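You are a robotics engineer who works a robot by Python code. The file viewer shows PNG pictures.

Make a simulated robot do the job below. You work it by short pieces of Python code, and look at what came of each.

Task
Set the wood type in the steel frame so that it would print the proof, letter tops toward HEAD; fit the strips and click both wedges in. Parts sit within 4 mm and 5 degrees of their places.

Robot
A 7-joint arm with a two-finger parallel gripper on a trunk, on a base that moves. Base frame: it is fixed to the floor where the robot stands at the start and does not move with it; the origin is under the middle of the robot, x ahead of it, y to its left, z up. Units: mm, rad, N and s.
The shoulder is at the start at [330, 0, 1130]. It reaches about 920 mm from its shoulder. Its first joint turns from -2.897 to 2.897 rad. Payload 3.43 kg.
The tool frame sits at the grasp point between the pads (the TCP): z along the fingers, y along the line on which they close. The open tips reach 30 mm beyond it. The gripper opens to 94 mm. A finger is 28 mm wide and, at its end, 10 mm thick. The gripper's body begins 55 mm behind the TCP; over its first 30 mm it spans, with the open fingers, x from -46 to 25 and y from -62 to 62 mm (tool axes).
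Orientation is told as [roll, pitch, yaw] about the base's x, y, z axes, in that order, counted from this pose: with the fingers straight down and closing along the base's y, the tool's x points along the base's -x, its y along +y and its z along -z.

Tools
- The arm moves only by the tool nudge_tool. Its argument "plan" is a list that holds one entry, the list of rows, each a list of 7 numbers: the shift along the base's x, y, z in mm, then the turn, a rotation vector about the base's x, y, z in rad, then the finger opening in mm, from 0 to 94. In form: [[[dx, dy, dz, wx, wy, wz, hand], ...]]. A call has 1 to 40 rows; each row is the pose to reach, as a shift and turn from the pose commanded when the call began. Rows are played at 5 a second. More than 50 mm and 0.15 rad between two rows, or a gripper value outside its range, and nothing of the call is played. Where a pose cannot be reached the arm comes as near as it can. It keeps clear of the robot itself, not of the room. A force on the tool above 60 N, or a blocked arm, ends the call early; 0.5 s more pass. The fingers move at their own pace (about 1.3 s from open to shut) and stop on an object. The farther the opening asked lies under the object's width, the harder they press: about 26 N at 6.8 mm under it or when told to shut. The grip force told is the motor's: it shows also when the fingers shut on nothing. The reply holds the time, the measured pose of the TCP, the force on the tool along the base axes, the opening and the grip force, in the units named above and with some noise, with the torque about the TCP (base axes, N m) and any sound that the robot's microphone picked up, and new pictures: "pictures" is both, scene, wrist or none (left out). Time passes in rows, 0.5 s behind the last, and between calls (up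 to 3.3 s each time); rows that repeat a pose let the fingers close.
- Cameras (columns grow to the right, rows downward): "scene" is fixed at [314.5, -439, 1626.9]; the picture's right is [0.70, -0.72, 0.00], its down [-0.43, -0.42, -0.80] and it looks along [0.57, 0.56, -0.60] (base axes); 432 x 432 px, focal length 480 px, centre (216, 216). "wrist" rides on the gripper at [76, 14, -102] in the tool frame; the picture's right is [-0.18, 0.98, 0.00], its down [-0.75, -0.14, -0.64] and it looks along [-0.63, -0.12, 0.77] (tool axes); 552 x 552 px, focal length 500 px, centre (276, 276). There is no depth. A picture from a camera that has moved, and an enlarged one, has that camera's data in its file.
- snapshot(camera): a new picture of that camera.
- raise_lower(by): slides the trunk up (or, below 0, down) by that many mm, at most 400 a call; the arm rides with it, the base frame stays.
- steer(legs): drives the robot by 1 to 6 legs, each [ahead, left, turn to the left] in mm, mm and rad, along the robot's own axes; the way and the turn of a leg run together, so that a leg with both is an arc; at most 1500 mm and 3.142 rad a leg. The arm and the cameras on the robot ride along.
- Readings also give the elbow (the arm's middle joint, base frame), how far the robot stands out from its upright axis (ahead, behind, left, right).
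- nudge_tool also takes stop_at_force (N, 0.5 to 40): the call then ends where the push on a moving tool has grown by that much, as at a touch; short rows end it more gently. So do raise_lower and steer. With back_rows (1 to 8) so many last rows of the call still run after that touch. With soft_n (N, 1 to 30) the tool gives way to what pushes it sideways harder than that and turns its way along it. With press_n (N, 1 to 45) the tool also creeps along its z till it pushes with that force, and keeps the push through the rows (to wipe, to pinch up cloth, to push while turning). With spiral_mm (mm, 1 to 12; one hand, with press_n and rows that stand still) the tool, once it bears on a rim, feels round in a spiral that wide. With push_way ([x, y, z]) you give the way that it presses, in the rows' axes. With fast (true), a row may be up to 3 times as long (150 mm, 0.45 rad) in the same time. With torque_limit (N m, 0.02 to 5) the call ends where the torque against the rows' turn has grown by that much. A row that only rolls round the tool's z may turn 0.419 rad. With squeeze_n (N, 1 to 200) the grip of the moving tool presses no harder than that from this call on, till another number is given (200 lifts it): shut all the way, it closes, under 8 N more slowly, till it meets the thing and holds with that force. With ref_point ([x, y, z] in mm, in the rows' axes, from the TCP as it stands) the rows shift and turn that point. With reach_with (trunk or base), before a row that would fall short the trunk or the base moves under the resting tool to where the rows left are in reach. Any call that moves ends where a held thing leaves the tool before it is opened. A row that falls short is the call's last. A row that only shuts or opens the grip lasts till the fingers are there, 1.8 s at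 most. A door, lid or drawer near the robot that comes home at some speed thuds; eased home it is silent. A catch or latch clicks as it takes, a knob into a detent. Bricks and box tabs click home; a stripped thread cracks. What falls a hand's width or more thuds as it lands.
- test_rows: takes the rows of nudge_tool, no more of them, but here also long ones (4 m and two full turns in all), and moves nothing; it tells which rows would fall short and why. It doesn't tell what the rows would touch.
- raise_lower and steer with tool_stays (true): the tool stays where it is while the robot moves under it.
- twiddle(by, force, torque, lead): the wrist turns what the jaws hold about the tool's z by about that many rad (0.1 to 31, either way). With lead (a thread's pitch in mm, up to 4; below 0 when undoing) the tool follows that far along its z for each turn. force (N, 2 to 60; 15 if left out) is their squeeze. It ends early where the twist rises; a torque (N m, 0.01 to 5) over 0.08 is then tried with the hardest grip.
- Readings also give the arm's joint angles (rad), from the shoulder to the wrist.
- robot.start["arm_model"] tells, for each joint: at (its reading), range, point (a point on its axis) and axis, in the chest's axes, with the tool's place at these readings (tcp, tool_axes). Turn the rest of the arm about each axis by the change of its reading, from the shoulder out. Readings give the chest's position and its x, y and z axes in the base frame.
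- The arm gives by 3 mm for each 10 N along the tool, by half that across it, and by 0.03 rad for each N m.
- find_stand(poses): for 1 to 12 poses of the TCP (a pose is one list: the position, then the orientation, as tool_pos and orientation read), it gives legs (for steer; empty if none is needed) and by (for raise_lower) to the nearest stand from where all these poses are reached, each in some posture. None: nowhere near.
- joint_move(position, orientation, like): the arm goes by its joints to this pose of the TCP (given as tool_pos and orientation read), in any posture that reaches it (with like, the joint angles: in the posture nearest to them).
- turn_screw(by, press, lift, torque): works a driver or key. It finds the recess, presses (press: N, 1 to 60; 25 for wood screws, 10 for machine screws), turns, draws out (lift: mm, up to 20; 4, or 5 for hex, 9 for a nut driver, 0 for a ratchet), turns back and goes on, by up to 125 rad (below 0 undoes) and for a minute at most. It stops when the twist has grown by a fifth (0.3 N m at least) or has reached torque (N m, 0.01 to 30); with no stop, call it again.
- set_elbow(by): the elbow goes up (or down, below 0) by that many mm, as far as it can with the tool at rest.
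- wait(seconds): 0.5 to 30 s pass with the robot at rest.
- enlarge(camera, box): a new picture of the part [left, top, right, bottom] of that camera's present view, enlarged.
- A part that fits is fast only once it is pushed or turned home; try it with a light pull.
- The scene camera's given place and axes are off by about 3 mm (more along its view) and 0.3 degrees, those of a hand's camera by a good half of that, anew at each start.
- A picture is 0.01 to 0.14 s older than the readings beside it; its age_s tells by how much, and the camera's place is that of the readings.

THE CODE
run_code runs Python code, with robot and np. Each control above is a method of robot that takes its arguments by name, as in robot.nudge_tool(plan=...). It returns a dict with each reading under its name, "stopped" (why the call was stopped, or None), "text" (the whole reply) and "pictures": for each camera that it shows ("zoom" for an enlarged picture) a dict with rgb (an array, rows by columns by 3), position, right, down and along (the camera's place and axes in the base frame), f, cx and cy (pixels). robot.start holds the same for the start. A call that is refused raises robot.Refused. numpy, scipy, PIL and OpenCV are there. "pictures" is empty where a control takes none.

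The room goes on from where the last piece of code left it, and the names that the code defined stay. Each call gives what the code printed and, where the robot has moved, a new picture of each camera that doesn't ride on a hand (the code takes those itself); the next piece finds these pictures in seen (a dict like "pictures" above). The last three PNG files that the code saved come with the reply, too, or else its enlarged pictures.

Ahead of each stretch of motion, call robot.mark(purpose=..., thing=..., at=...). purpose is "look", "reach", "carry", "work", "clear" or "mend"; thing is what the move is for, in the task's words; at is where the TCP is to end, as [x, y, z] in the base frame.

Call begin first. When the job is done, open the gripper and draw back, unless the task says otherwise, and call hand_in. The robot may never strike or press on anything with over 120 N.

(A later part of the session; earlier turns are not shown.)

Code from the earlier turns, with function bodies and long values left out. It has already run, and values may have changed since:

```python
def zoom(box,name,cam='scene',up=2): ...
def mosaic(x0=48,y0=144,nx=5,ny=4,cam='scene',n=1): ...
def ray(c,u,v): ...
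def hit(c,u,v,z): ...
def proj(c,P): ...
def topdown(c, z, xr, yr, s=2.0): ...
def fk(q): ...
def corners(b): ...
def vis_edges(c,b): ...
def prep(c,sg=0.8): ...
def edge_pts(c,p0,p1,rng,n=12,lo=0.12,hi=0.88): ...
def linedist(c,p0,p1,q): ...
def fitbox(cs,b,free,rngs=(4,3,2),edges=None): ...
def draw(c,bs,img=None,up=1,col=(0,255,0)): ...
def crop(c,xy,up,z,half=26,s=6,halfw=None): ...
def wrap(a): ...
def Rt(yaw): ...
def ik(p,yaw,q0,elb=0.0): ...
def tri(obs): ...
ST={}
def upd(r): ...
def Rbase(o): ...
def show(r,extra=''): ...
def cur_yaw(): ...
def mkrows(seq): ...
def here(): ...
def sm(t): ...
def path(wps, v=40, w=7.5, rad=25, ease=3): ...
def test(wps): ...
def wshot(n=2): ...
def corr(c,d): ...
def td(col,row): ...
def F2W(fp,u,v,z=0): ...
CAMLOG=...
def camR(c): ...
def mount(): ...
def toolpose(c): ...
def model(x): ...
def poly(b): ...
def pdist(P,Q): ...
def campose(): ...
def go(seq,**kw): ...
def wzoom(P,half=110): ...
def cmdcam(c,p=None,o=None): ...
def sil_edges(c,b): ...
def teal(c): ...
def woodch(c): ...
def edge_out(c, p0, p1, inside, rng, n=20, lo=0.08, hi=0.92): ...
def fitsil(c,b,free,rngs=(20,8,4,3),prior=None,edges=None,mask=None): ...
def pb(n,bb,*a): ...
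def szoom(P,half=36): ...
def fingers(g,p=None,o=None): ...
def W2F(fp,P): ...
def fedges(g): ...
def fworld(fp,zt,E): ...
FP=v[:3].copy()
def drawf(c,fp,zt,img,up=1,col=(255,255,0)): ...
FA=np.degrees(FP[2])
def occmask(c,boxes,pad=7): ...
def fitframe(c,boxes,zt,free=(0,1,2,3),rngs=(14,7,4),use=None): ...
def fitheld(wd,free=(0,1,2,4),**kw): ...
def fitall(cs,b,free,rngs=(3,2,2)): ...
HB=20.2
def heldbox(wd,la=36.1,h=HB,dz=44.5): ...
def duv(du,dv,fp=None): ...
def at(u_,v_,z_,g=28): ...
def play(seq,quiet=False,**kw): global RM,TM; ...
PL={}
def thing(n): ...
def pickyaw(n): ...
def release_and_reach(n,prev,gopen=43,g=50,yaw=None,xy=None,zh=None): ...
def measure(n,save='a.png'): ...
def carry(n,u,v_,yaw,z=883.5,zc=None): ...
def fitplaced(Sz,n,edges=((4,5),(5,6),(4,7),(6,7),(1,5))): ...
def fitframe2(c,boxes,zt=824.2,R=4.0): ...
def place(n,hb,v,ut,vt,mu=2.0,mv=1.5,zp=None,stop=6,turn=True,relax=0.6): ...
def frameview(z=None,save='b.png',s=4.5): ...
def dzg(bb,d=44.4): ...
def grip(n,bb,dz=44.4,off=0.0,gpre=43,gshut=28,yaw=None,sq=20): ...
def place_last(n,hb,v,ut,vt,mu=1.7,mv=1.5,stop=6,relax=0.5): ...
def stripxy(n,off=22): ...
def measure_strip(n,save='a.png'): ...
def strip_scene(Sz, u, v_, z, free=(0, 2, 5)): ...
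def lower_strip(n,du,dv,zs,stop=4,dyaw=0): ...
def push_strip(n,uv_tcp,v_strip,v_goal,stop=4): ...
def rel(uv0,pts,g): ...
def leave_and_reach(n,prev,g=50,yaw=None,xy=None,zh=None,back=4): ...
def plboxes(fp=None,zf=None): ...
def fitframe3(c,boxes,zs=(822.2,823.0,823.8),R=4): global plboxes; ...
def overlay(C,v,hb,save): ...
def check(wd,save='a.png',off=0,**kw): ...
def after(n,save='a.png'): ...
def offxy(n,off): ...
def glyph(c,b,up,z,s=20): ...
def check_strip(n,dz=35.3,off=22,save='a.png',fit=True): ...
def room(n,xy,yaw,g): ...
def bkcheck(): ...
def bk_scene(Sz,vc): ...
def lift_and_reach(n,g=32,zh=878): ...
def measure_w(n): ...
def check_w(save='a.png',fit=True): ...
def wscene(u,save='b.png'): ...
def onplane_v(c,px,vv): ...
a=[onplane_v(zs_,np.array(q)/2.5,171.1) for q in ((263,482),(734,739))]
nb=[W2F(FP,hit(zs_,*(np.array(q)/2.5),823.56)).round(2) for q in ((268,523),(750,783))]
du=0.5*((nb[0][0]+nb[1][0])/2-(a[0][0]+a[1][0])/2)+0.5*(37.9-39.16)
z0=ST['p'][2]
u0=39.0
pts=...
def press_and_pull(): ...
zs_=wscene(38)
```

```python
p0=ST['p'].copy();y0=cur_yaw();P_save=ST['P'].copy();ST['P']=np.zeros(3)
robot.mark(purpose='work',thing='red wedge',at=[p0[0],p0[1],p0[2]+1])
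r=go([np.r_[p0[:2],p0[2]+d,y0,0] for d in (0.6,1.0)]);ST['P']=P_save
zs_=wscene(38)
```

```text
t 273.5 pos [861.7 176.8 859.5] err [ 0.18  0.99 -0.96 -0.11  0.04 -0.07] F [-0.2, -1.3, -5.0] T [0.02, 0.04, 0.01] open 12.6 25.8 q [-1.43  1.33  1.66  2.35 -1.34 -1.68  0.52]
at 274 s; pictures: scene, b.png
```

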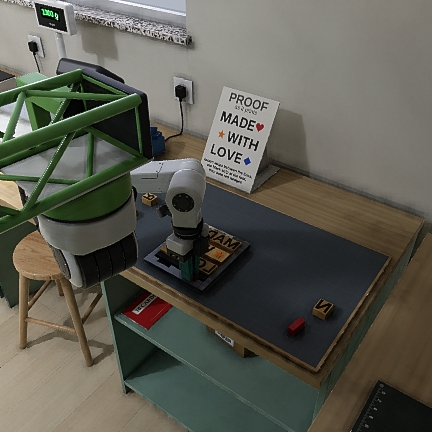

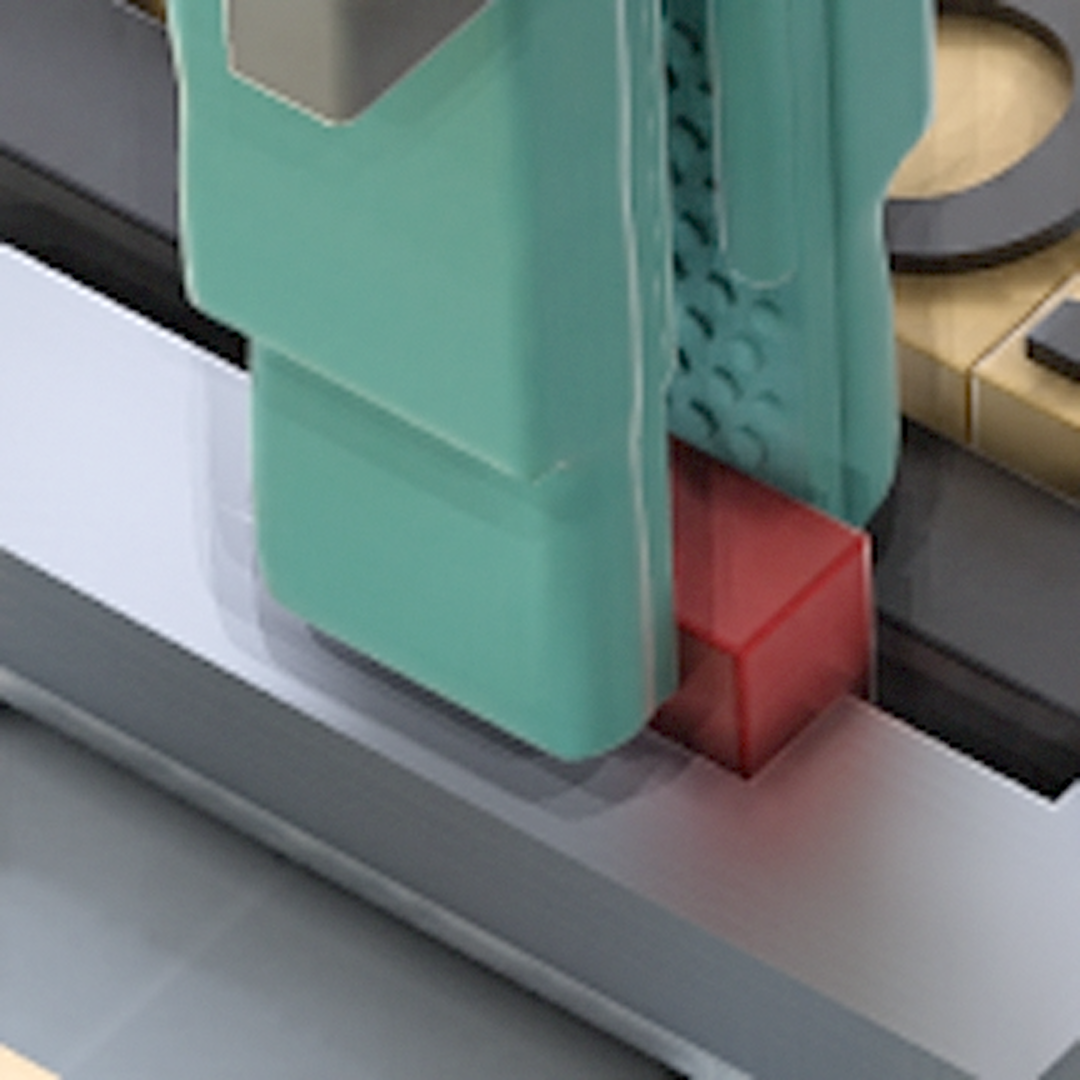

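```python
p0=ST['p'].copy();y0=cur_yaw()
robot.mark(purpose='clear',thing='red wedge',at=[p0[0],p0[1],p0[2]+15])
go([np.r_[p0[:2],p0[2]-1,y0,0],np.r_[p0[:2],p0[2]-1,y0,20]])
PL['w1']=(37.9,164.6,14,40,HB)
lift_and_reach('w2')
bb=measure_w('w2')
Sz=frameview()
```

```text
t 274.4 pos [860.7 175.4 859.5] err [-0.81 -0.41  0.11 -0.12  0.07 -0.24] F [-0.4, -0.4, 0.0] T [-0.01, 0.01, -0.04] open 19.3 0.2 q [-1.43  1.33  1.66  2.35 -1.34 -1.68  0.52]
t 278.1 pos [915.9 -94.1 877.8] err [-0.21  0.   -0.2   0.09 -0.05 -0.14] F [0.4, 0.4, 0.0] T [0.03, -0.03, -0.01] open 31.4 0.2 q [-0.47  1.34  1.55  2.04 -1.38 -1.7  -1.49]
w2 [916.31 -95.59] -3.04 [ 40.67  12.63 810.4   20.2 ] [  0.06 113.11]
   moved [ 0.19 -1.5 ] 0.39
at 278 s; pictures: scene, a.png, b.png
```

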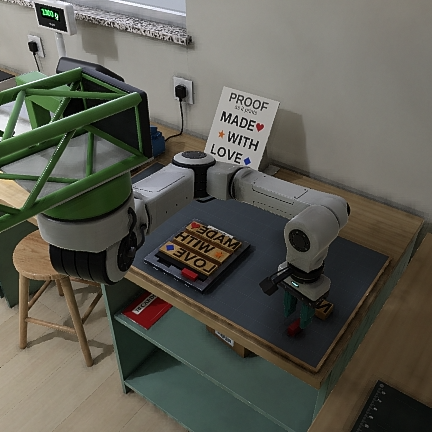

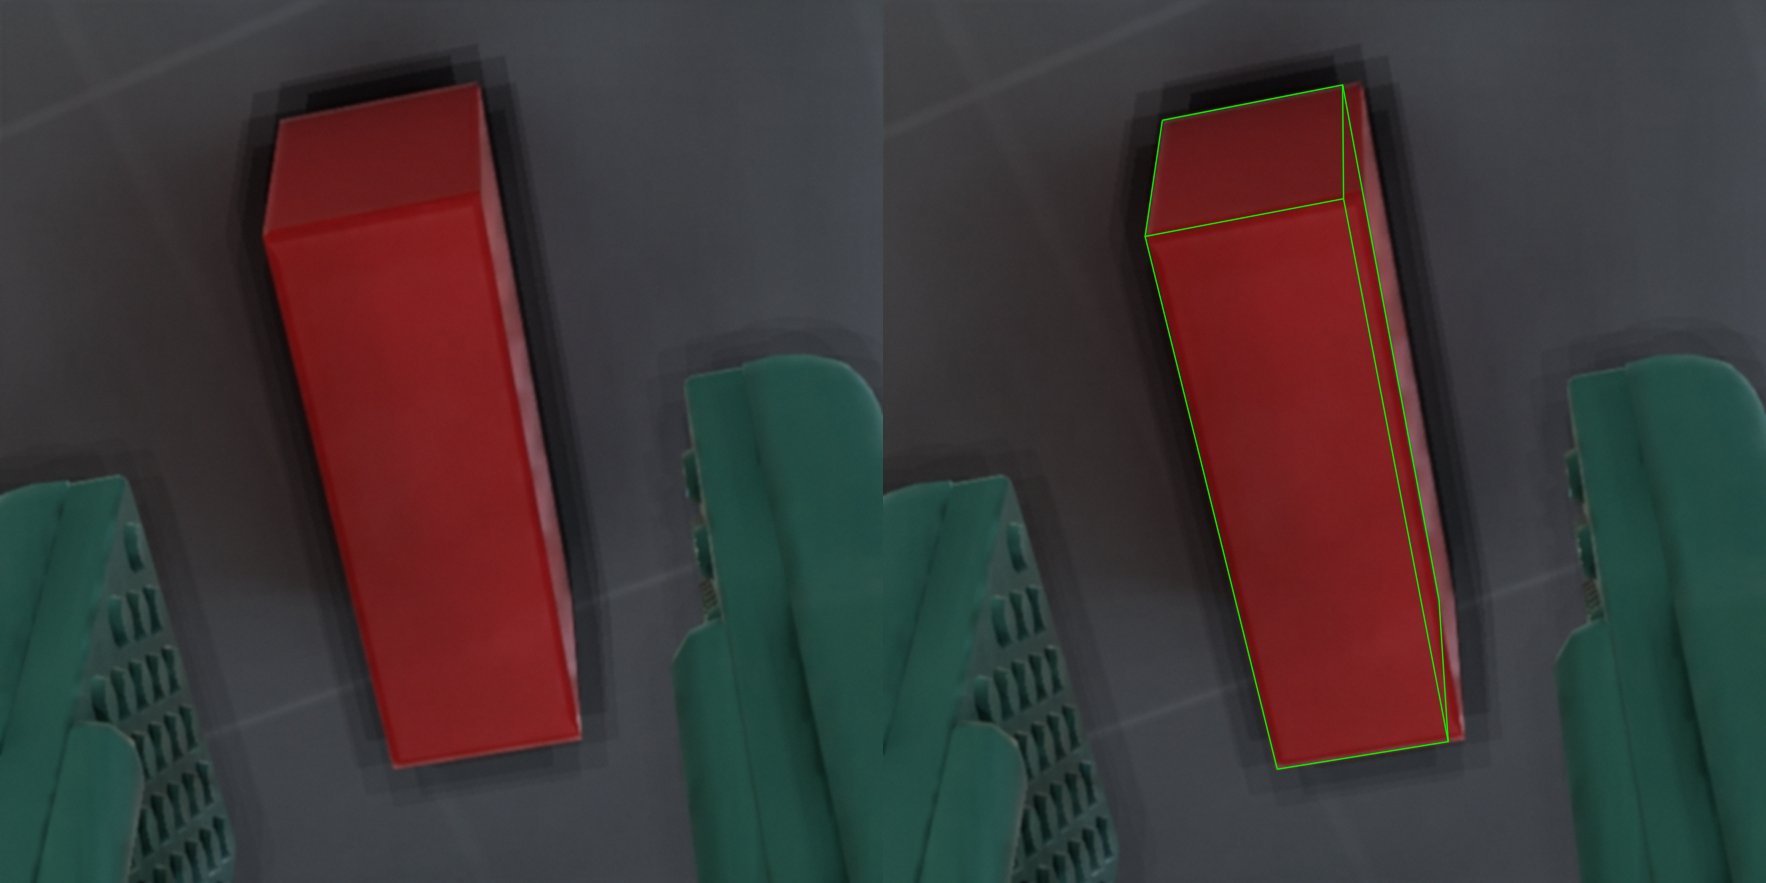

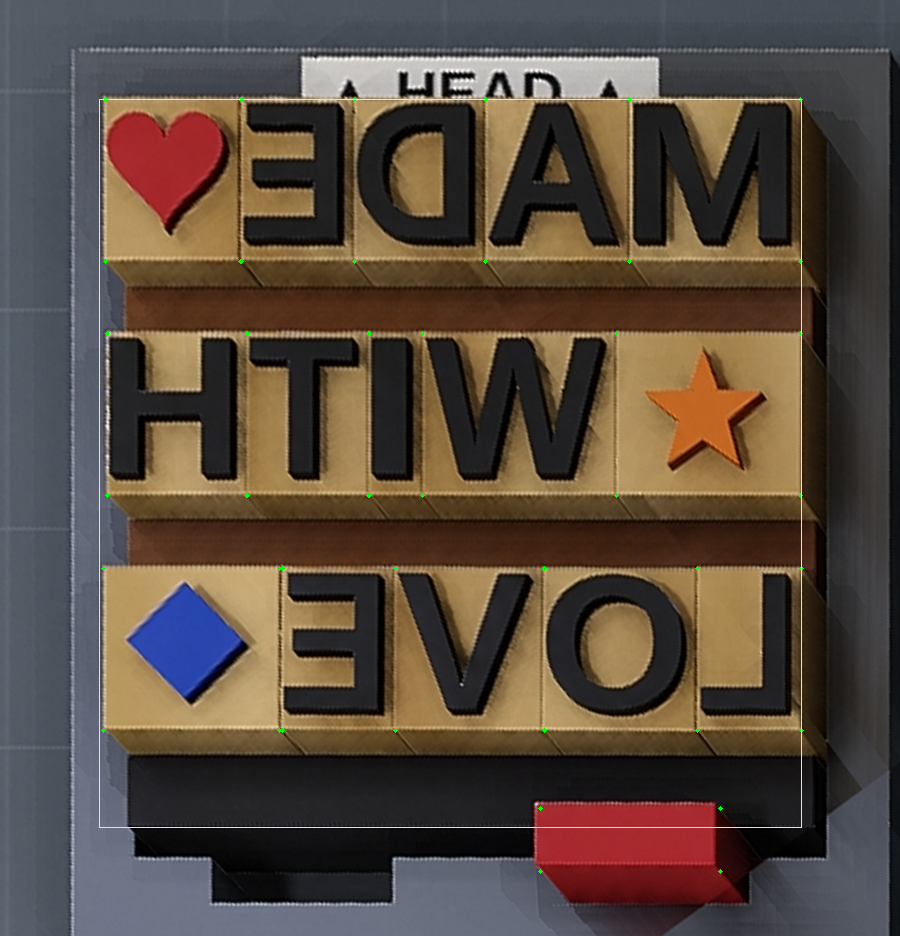

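```python
a_=bb[2];bb[:2]+=0.6*np.array([-np.sin(a_),np.cos(a_)]);bb[4]=13.9;bb[2]=np.radians(-3.3)
r=grip('w2',bb,dz=45.2,off=0.0,gpre=23,gshut=0,yaw=np.degrees(bb[2]),sq=200)
assert 9<r['opening']<16
carry('w2',117.6,164.8,FA-90,z=875.0)
hb,v,C=check_w();zs_=wscene(118)
```

```text
t 280.0 pos [917.1 -95.  855.4] err [ 0.87 -0.05 -0.18  0.1   0.11  0.01] F [-1.0, 0.0, -0.7] T [0.05, -0.01, -0.01] open 12.5 25.9 q [-0.47  1.31  1.58  2.02 -1.33 -1.67 -1.48]
t 283.7 pos [849.9 258.8 874.3] err [-0.15  2.16 -0.73  0.03  0.01  0.05] F [0.2, 0.0, -0.2] T [-0.02, -0.02, -0.01] open 12.5 25.9 q [-1.67  1.44  1.66  2.29 -1.41 -1.59  0.81]
held in tool [ -1.95   0.11 -44.28] 0.23 60
{'z': 823, 'd': [0.95, -1.75, -0.06], 'sc': [0.9, 0.97, 0.94, 0.85], 'n': [39]}
centre in frame [121.6  165.38] yaw 0.48 bottom over rim 7.66
at 284 s; pictures: scene, a.png, b.png
```

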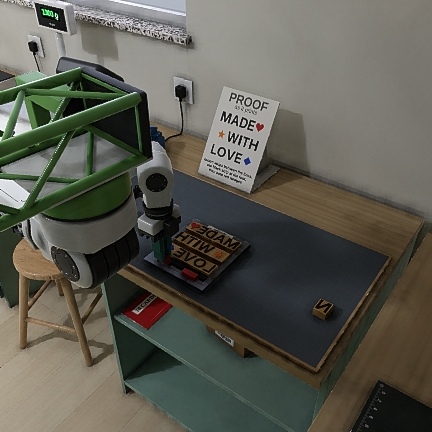

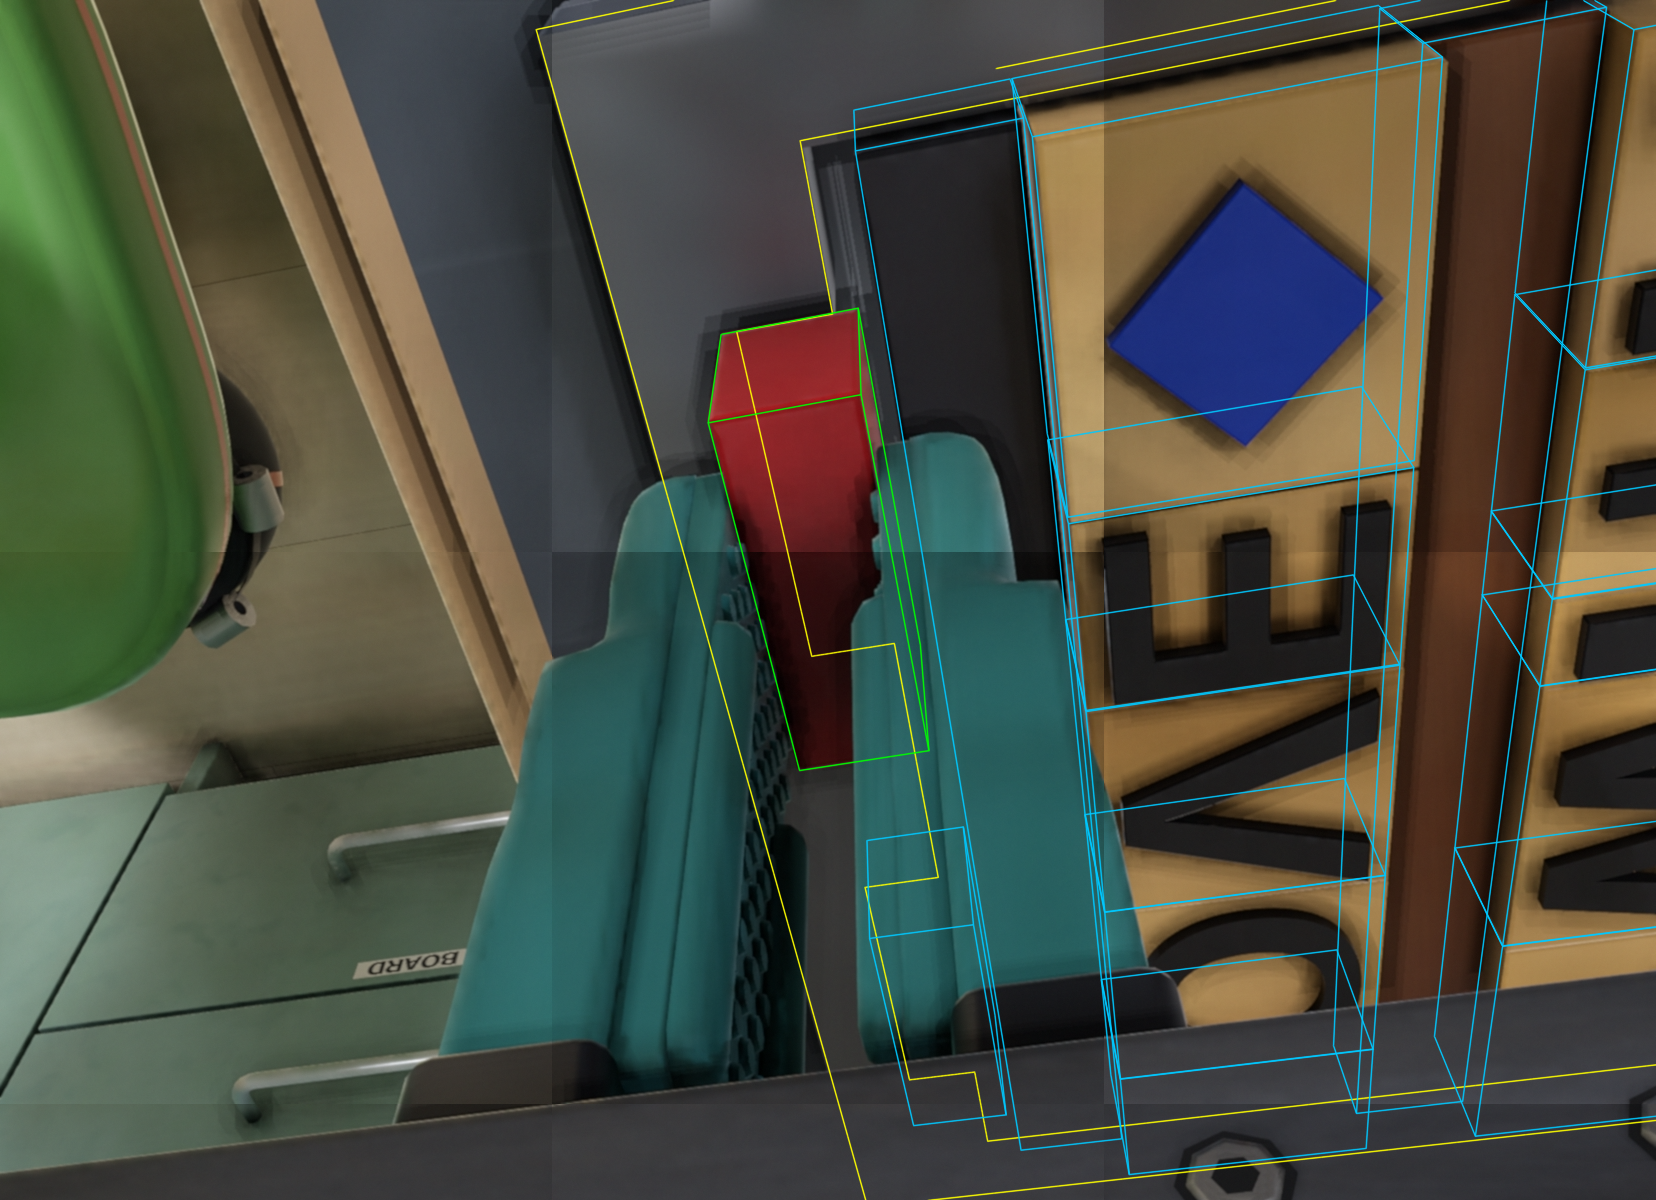

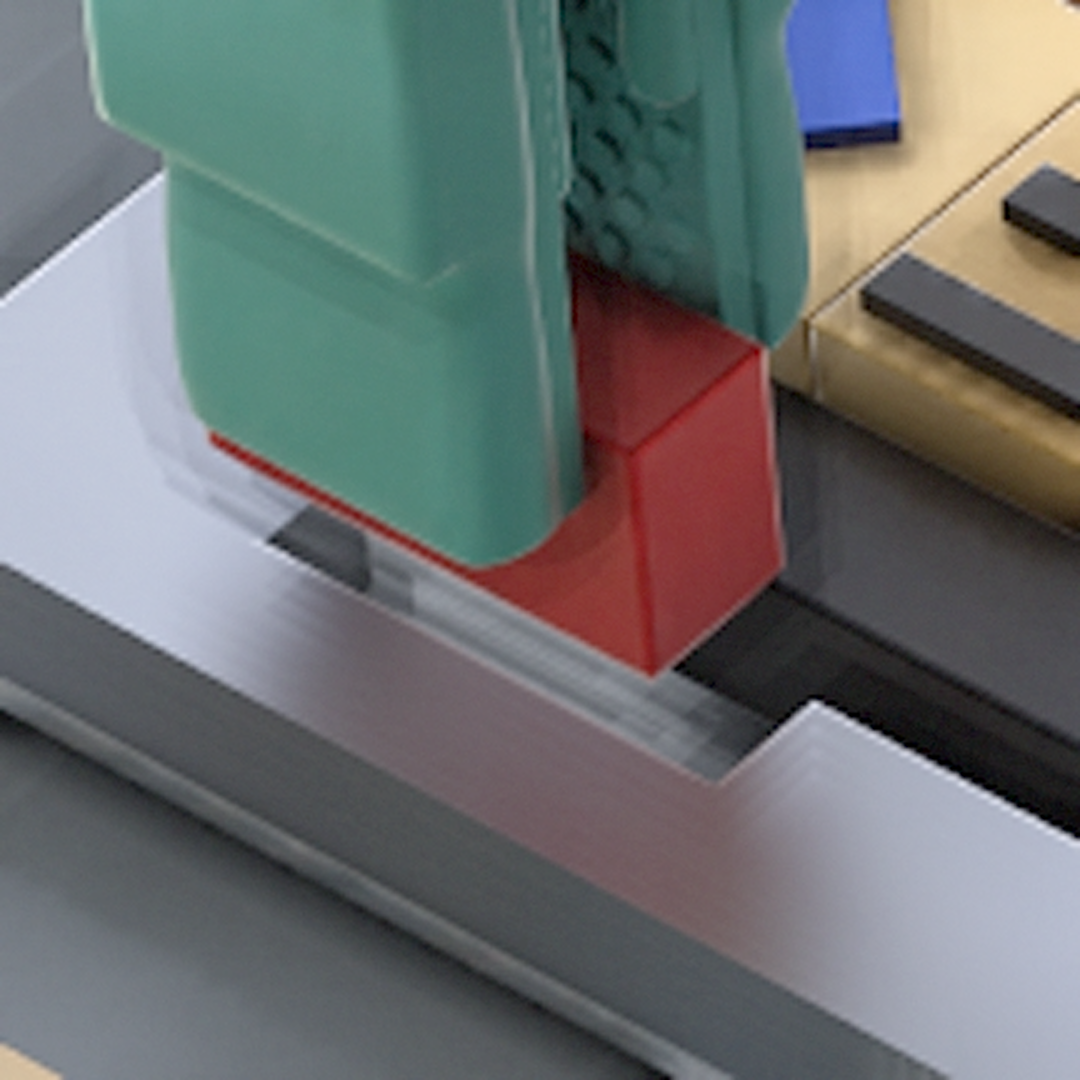

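```python
import inspect
hb,v,C=check_w(fit=False); zs_=wscene(118)
print(ST['r'])
```

```text
{'z': 823, 'd': [0.95, -1.75, -0.06], 'sc': [0.9, 0.97, 0.95, 0.85], 'n': [39]}
centre in frame [121.6  165.38] yaw 0.03 bottom over rim 7.66
{'stopped': None, 'text': "clock: 283.7\ntool_pos: [849.2, 258.8, 874.9]\norientation: [0.0, -0.001, -1.434]\nwrist_force: [0.2, 0.0, -0.2]\nwrist_torque: [-0.02, -0.02, -0.01]\nopening: 12.5\nfinger_force: 25.9\njoint angles: [-1.667, 1.442, 1.663, 2.29, -1.412, -1.588, 0.812]\nelbow: [599.1, 472.7, 1080.9]\njoints allow a turn about the tool's z of: [1.571, -3.84]\ntrunk travel left (down, up): [-326.0, 284.0]\nrobot x, y, heading: [271.9, 99.8, 0.005]\nstands out: [665.0, 450.0, 445.0, 323.0]\nchest position: [597.4, 103.8, 1131.3]\nchest axes: [[1.0, 0.0046, -0.0002], [-0.0046, 1.0, -0.0001], [0.0002, 0.0001, 1.0]]", 'clock': 283.7, 'tool_pos': [849.2, 258.8, 874.9], 'orientation': [0.0, -0.001, -1.434], 'wrist_force': [0.2, 0.0, -0.2], 'wrist_torque': [-0.02, -0.02, -0.01], 'opening': 12.5, 'finger_force': 25.9, 'joint angles': [-1.667, 1.442, 1.663, 2.29, -1.412, -1.588, 0.812], 'elbow': [599.1, 472.7, 1080.9], "joints allow a turn about the tool's z of": [1.571, -3.84], 'trunk travel left (down, up)': [-326.0, 284.0], 'robot x, y, heading': [271.9, 99.8, 0.005], 'stands out': [665.0, 450.0, 445.0, 323.0], 'chest position': [597.4, 103.8, 1131.3], 'chest axes': [[1.0, 0.0046, -0.0002], [-0.0046, 1.0, -0.0001], [0.0002, 0.0001, 1.0]], 'pictures': {}}
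at 284 s; pictures: a.png, b.png
```

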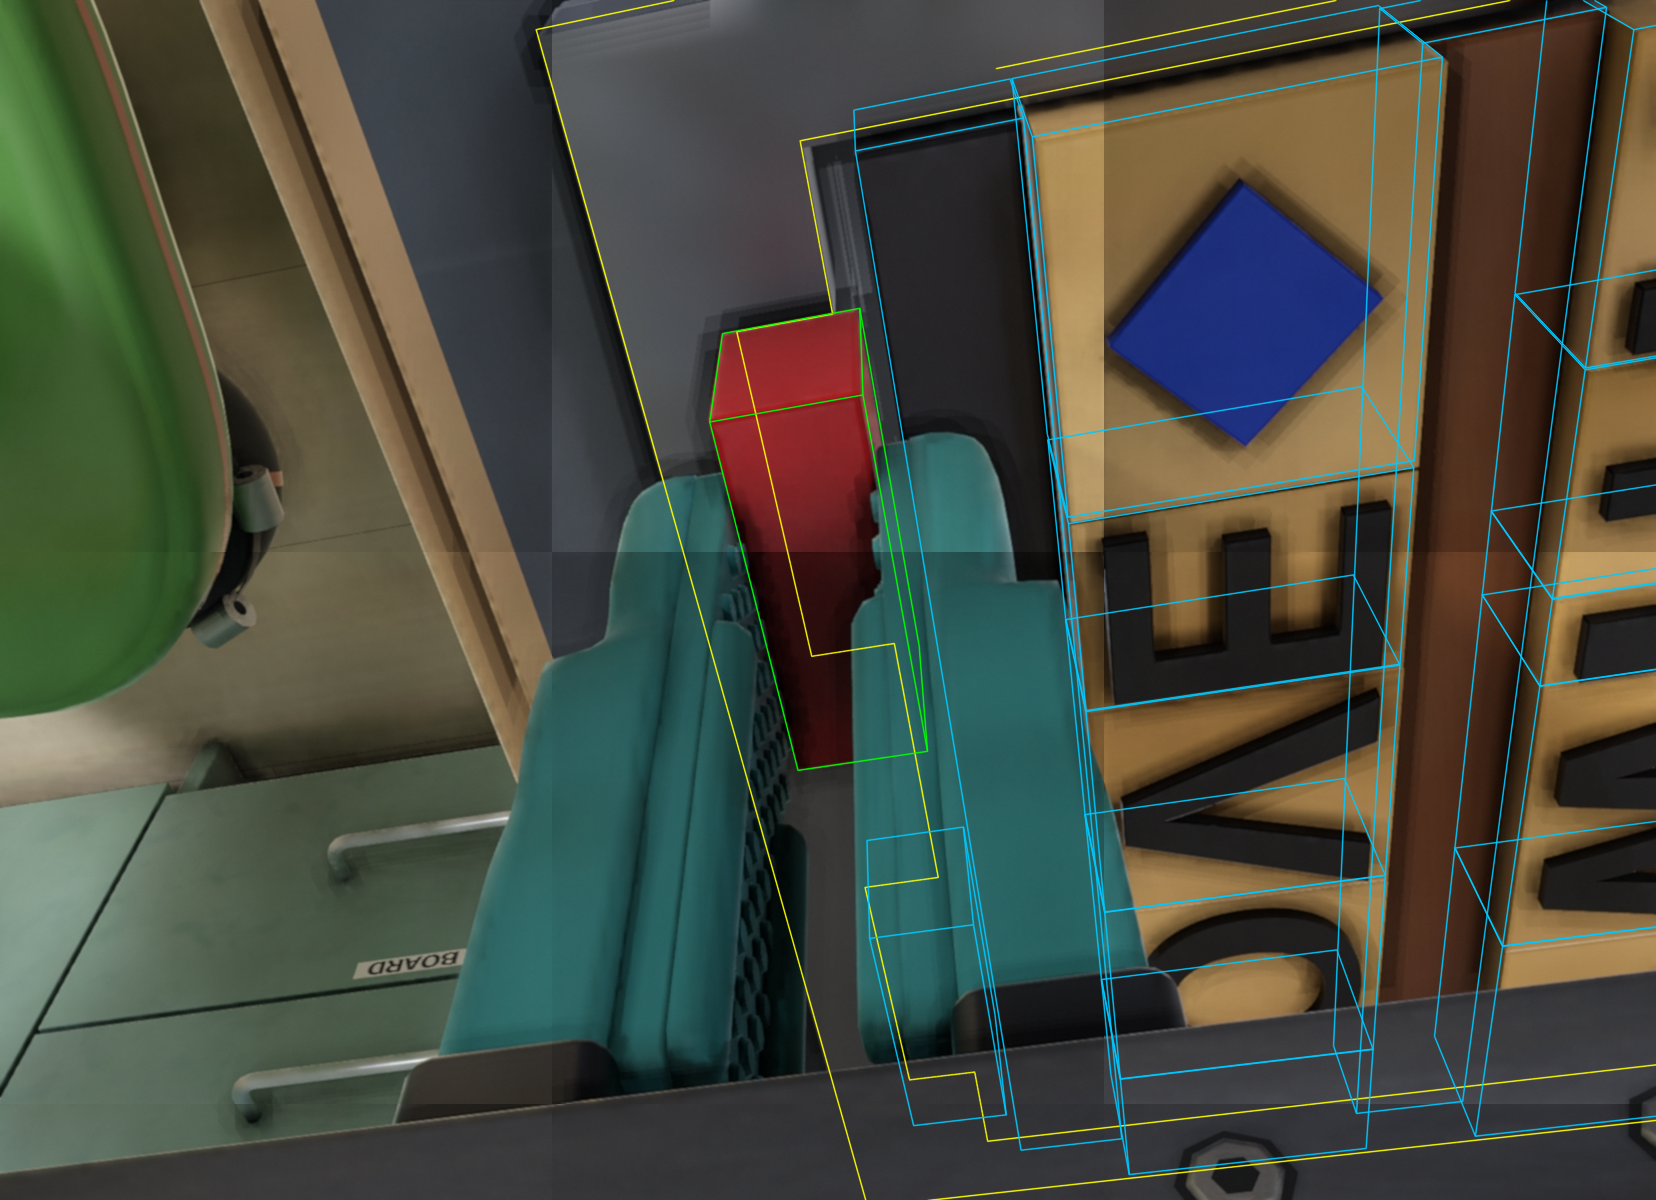

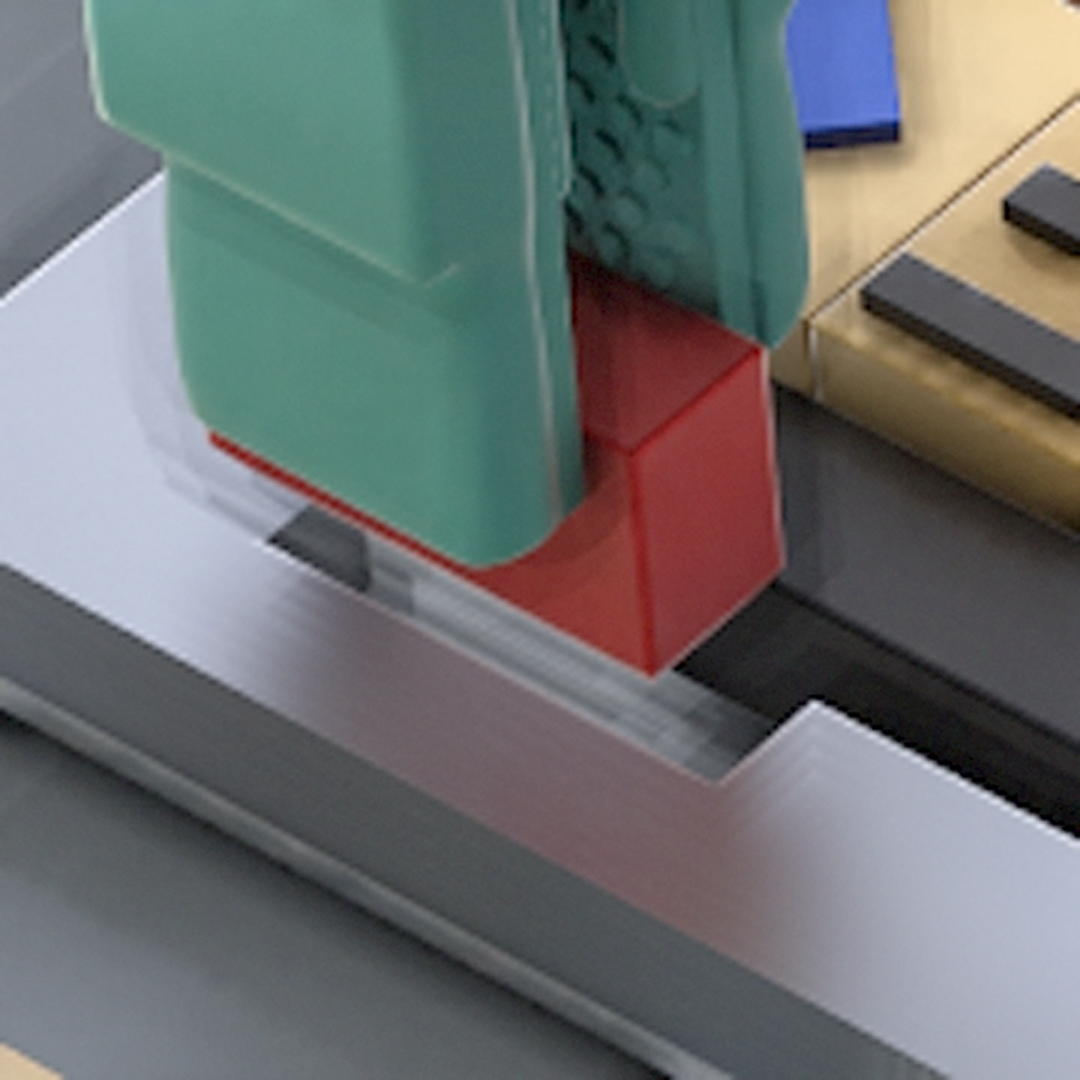

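```python
for px in [(208,440),(653,679)]:
    print([onplane_v(zs_,np.array(px)/2.5,vv) for vv in (171.4,172.3)])
for px in [(266,541),(716,786),(817,701)]:
    d=ray(zs_,*(np.array(px)/2.5));p=np.array(zs_['position']);t=(823.56-p[2])/d[2];print(W2F(FP,p+t*d).round(2))
print(PL)
print(CAMLOG[-1][0],CAMLOG[-1][1])
for c in CAMLOG[-14:]: print(c[0],c[1])
```

```text
[array([142.87,   7.18]), array([141.94,   8.34])]
[array([102.71,   7.06]), array([101.84,   8.22])]
[138.53 171.16]
[ 97.69 171.42]
[ 97.61 161.04]
{'M': (19.2, 18.05, 36, 38, 20.2), 'A': (54.2, 18.05, 36, 32, 20.2), 'D': (84.7, 18.05, 36, 29, 20.2), 'E2': (111.8, 18.05, 36, 25, 20.2), 'heart': (139.5, 18.05, 36, 30, 20.2), 'b1': (78, 44.1, 16, 154, 14), 'star': (20.55, 70.15, 36, 41, 20.2), 'W': (62.6, 70.15, 36, 43, 20.2), 'I': (90.1, 70.15, 36, 12, 20.2), 'T': (109.5, 70.15, 36, 27, 20.2), 'H': (138.7, 70.15, 36, 31, 20.2), 'b2': (77.7, 96.15, 16, 154, 14), 'L': (11.5, 122.3, 36, 23, 20.2), 'O': (40.05, 122.3, 36, 34, 20.2), 'V': (73.55, 122.3, 36, 33, 20.2), 'E1': (102.7, 122.3, 36, 25, 20.2), 'diamond': (135.5, 122.3, 36, 39, 20.2), 'bk': (78, 148.5, 16, 154, 14), 'w1': (37.9, 164.6, 14, 40, 20.2)}
[849.2 258.8 874.9] [ 0.    -0.001 -1.434]
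[873.6 196.9 865.1] [ 0.005  0.001 -1.437]
[873.7 197.5 866.7] [ 0.004  0.002 -1.437]
[1063.3  104.7  878.9] [-0.001  0.008 -0.192]
[1062.4  103.3  855.7] [-0.004  0.    -0.205]
[861.1 176.8 873.9] [-0.003  0.002 -1.435]
[861.1 178.  870.1] [-0.001  0.002 -1.434]
[861.6 177.2 859.9] [-0.001 -0.002 -1.437]
[861.6 177.2 859.9] [-0.001 -0.001 -1.435]
[861.5 177.2 859.9] [ 0.    -0.002 -1.435]
[861.5 177.3 859.9] [ 0.    -0.002 -1.435]
[861.  175.8 860.4] [ 0.    -0.002 -1.437]
[915.4 -93.5 877.8] [ 0.    0.   -0.06]
[917.5 -94.7 855.6] [ 0.002  0.003 -0.057]
[849.2 258.8 874.9] [ 0.    -0.001 -1.434]
at 284 s; pictures: none, as the robot has not moved
```

```python
tgt=ST['p']+duv(-3.3,-0.9)
robot.mark(purpose='carry',thing='red wedge',at=[float(tgt[0]),float(tgt[1]),858.0])
seq=rel((121.6,165.38),[(120.6,165.1,873.8),(119.0,164.7,871.6),(118.3,164.5,870.0),(118.3,164.5,869.5)],0)
for s,k in zip(seq,(0.3,0.7,1,1)): s[3]-=0.2*k
r=go(seq,stop_at_force=3)
hb,v,C=check_w(fit=False); zs_=wscene(118)
```

```text
t 284.9 pos [851.1 253.8 869.1] err [-0.32  0.05 -0.4   0.05 -0.04  0.26] F [0.2, 0.7, 0.1] T [-0.03, 0.03, -0.02] open 12.5 26.2 q [-1.66  1.43  1.67  2.29 -1.4  -1.59  0.8 ]
{'z': 823, 'd': [0.55, -0.97, -0.12], 'sc': [0.81, 0.91, 0.89, 0.79], 'n': [42]}
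centre in frame [117.48 164.22] yaw -0.13 bottom over rim 2.19
at 285 s; pictures: scene, a.png, b.png
```

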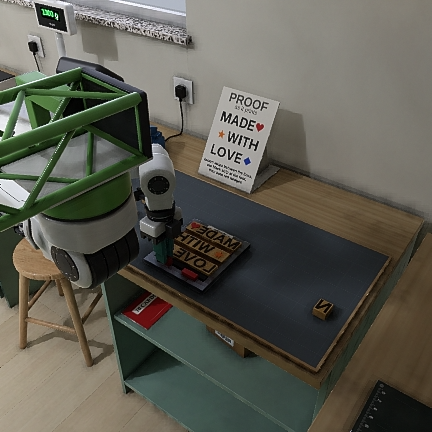

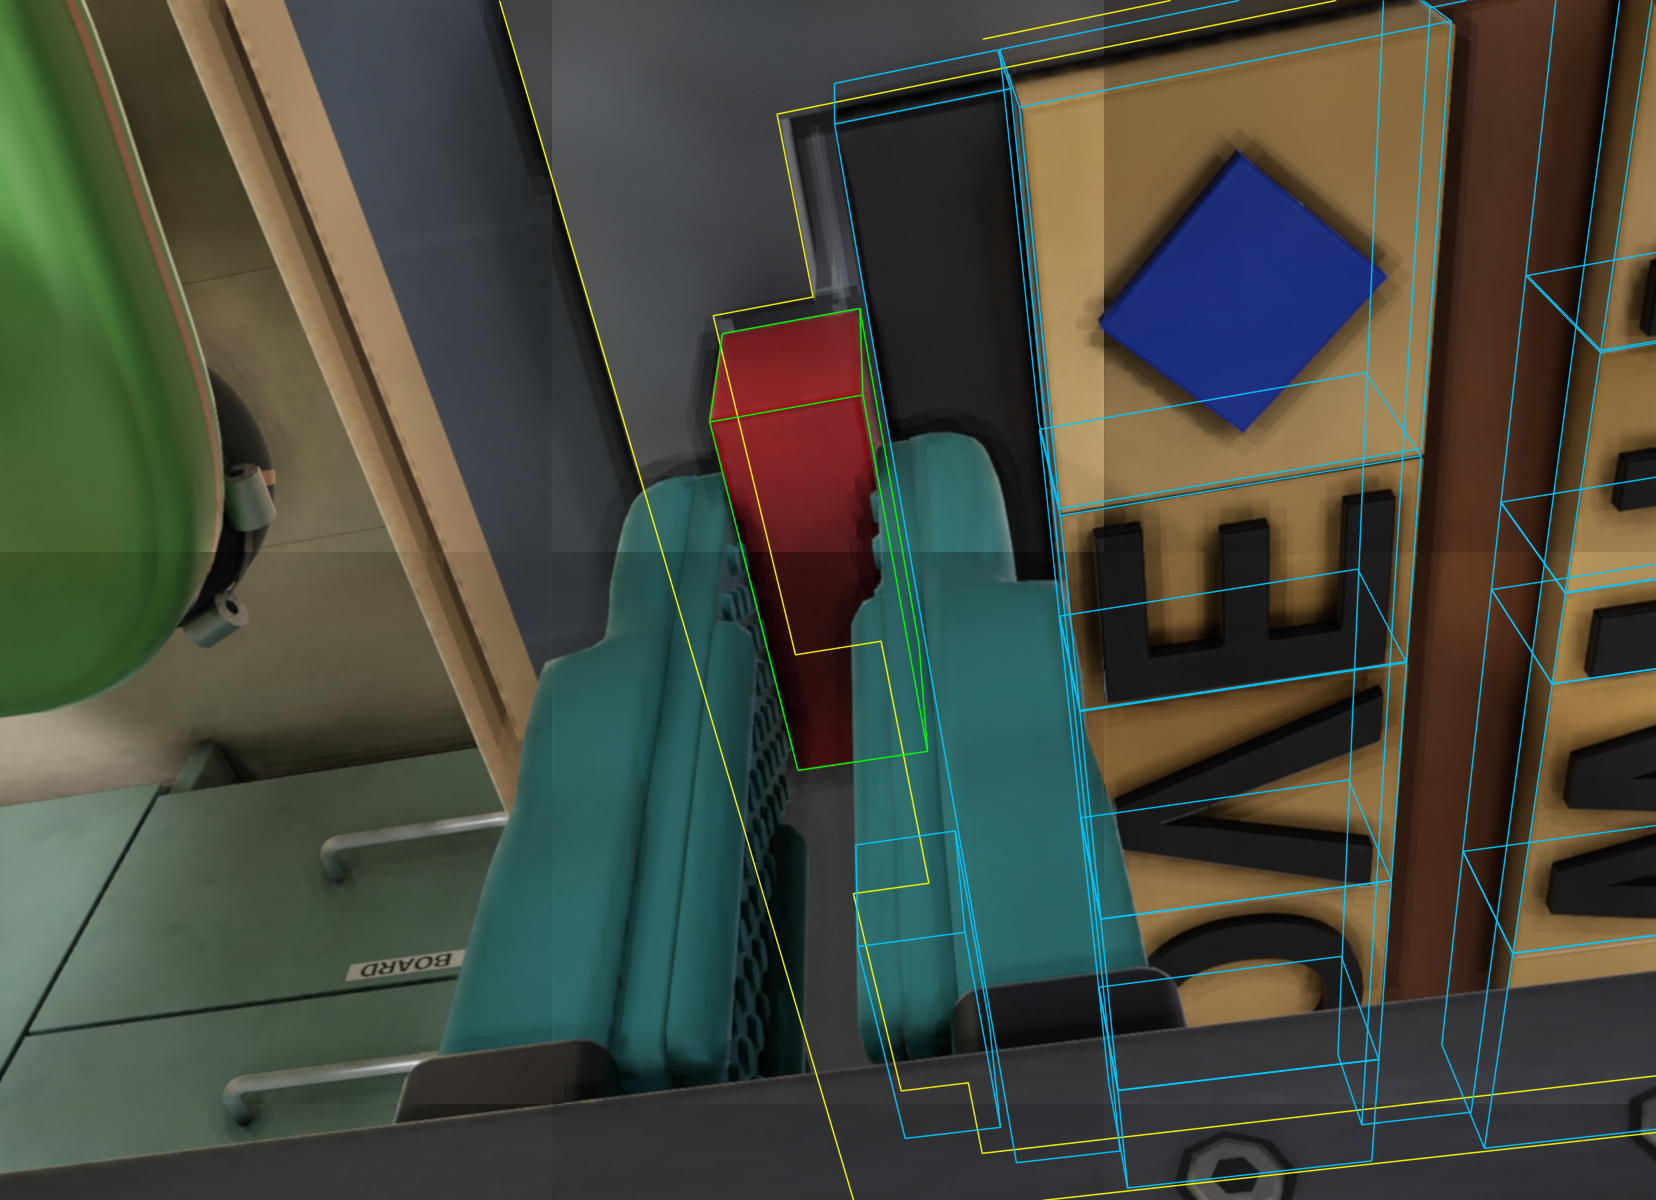

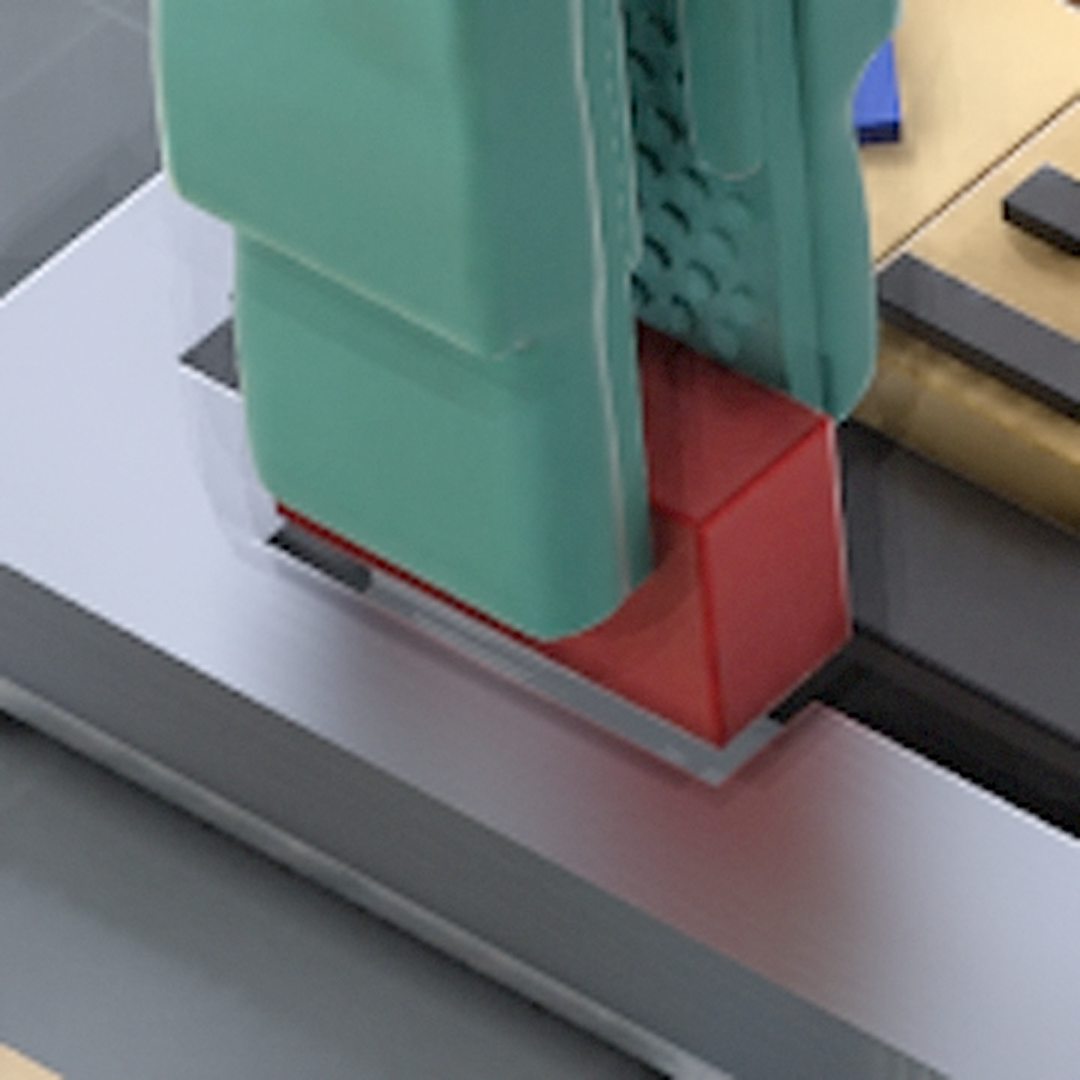

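```python
for px in [(276,513),(723,749)]:
    print([onplane_v(zs_,np.array(px)/2.5,vv) for vv in (170.3,170.7,171.1)])
print(ST['p'],ST['pm'])
```

```text
[array([138.16,   2.16]), array([137.75,   2.68]), array([137.33,   3.2 ])]
[array([97.83,  2.49]), array([97.44,  3.01]), array([97.06,  3.53])]
[851.36317117 253.71970833 869.46893129] [851.07159466 253.76238768 869.10278324]
at 285 s; pictures: none, as the robot has not moved
```

```python
seq=rel((0,0),[(0.35,0.1,868.3),(0.35,0.1,866.5),(0.35,0.1,864.5),(0.35,0.1,862.5),(0.35,0.1,860.7),(0.35,0.1,859.3),(0.35,0.1,858.2),(0.35,0.1,857.5)],0)
r=go(seq,stop_at_force=5)
print(r['text'])
hb,v,C=check_w(fit=False); zs_=wscene(118)
```

```text
t 286.7 pos [850.8 254.4 859.9] err [-0.41  0.37  2.41  0.12 -0.08  0.25] F [-0.4, 0.0, 1.0] T [0.0, 0.0, 0.03] open 12.5 25.8 q [-1.66  1.42  1.7   2.28 -1.37 -1.58  0.8 ]
clock: 286.7
tool_pos: [850.3, 254.1, 859.9]
orientation: [0.0, 0.001, -1.434]
wrist_force: [-0.4, 0.0, 1.0]
wrist_torque: [0.0, 0.0, 0.03]
opening: 12.5
finger_force: 25.8
joint angles: [-1.656, 1.417, 1.698, 2.283, -1.37, -1.578, 0.801]
elbow: [601.4, 469.6, 1071.0]
joints allow a turn about the tool's z of: [1.396, -3.84]
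trunk travel left (down, up): [-326.0, 284.0]
robot x, y, heading: [271.9, 99.8, 0.005]
stands out: [667.0, 450.0, 445.0, 323.0]
chest position: [597.3, 103.7, 1131.4]
chest axes: [[1.0, 0.0045, -0.0001], [-0.0045, 1.0, -0.0001], [0.0001, 0.0001, 1.0]]
{'z': 823, 'd': [0.86, -1.3, -0.02], 'sc': [0.94, 0.98, 0.95, 0.81], 'n': [32]}
centre in frame [118.23 164.62] yaw -0.19 bottom over rim -9.6
at 287 s; pictures: scene, a.png, b.png
```

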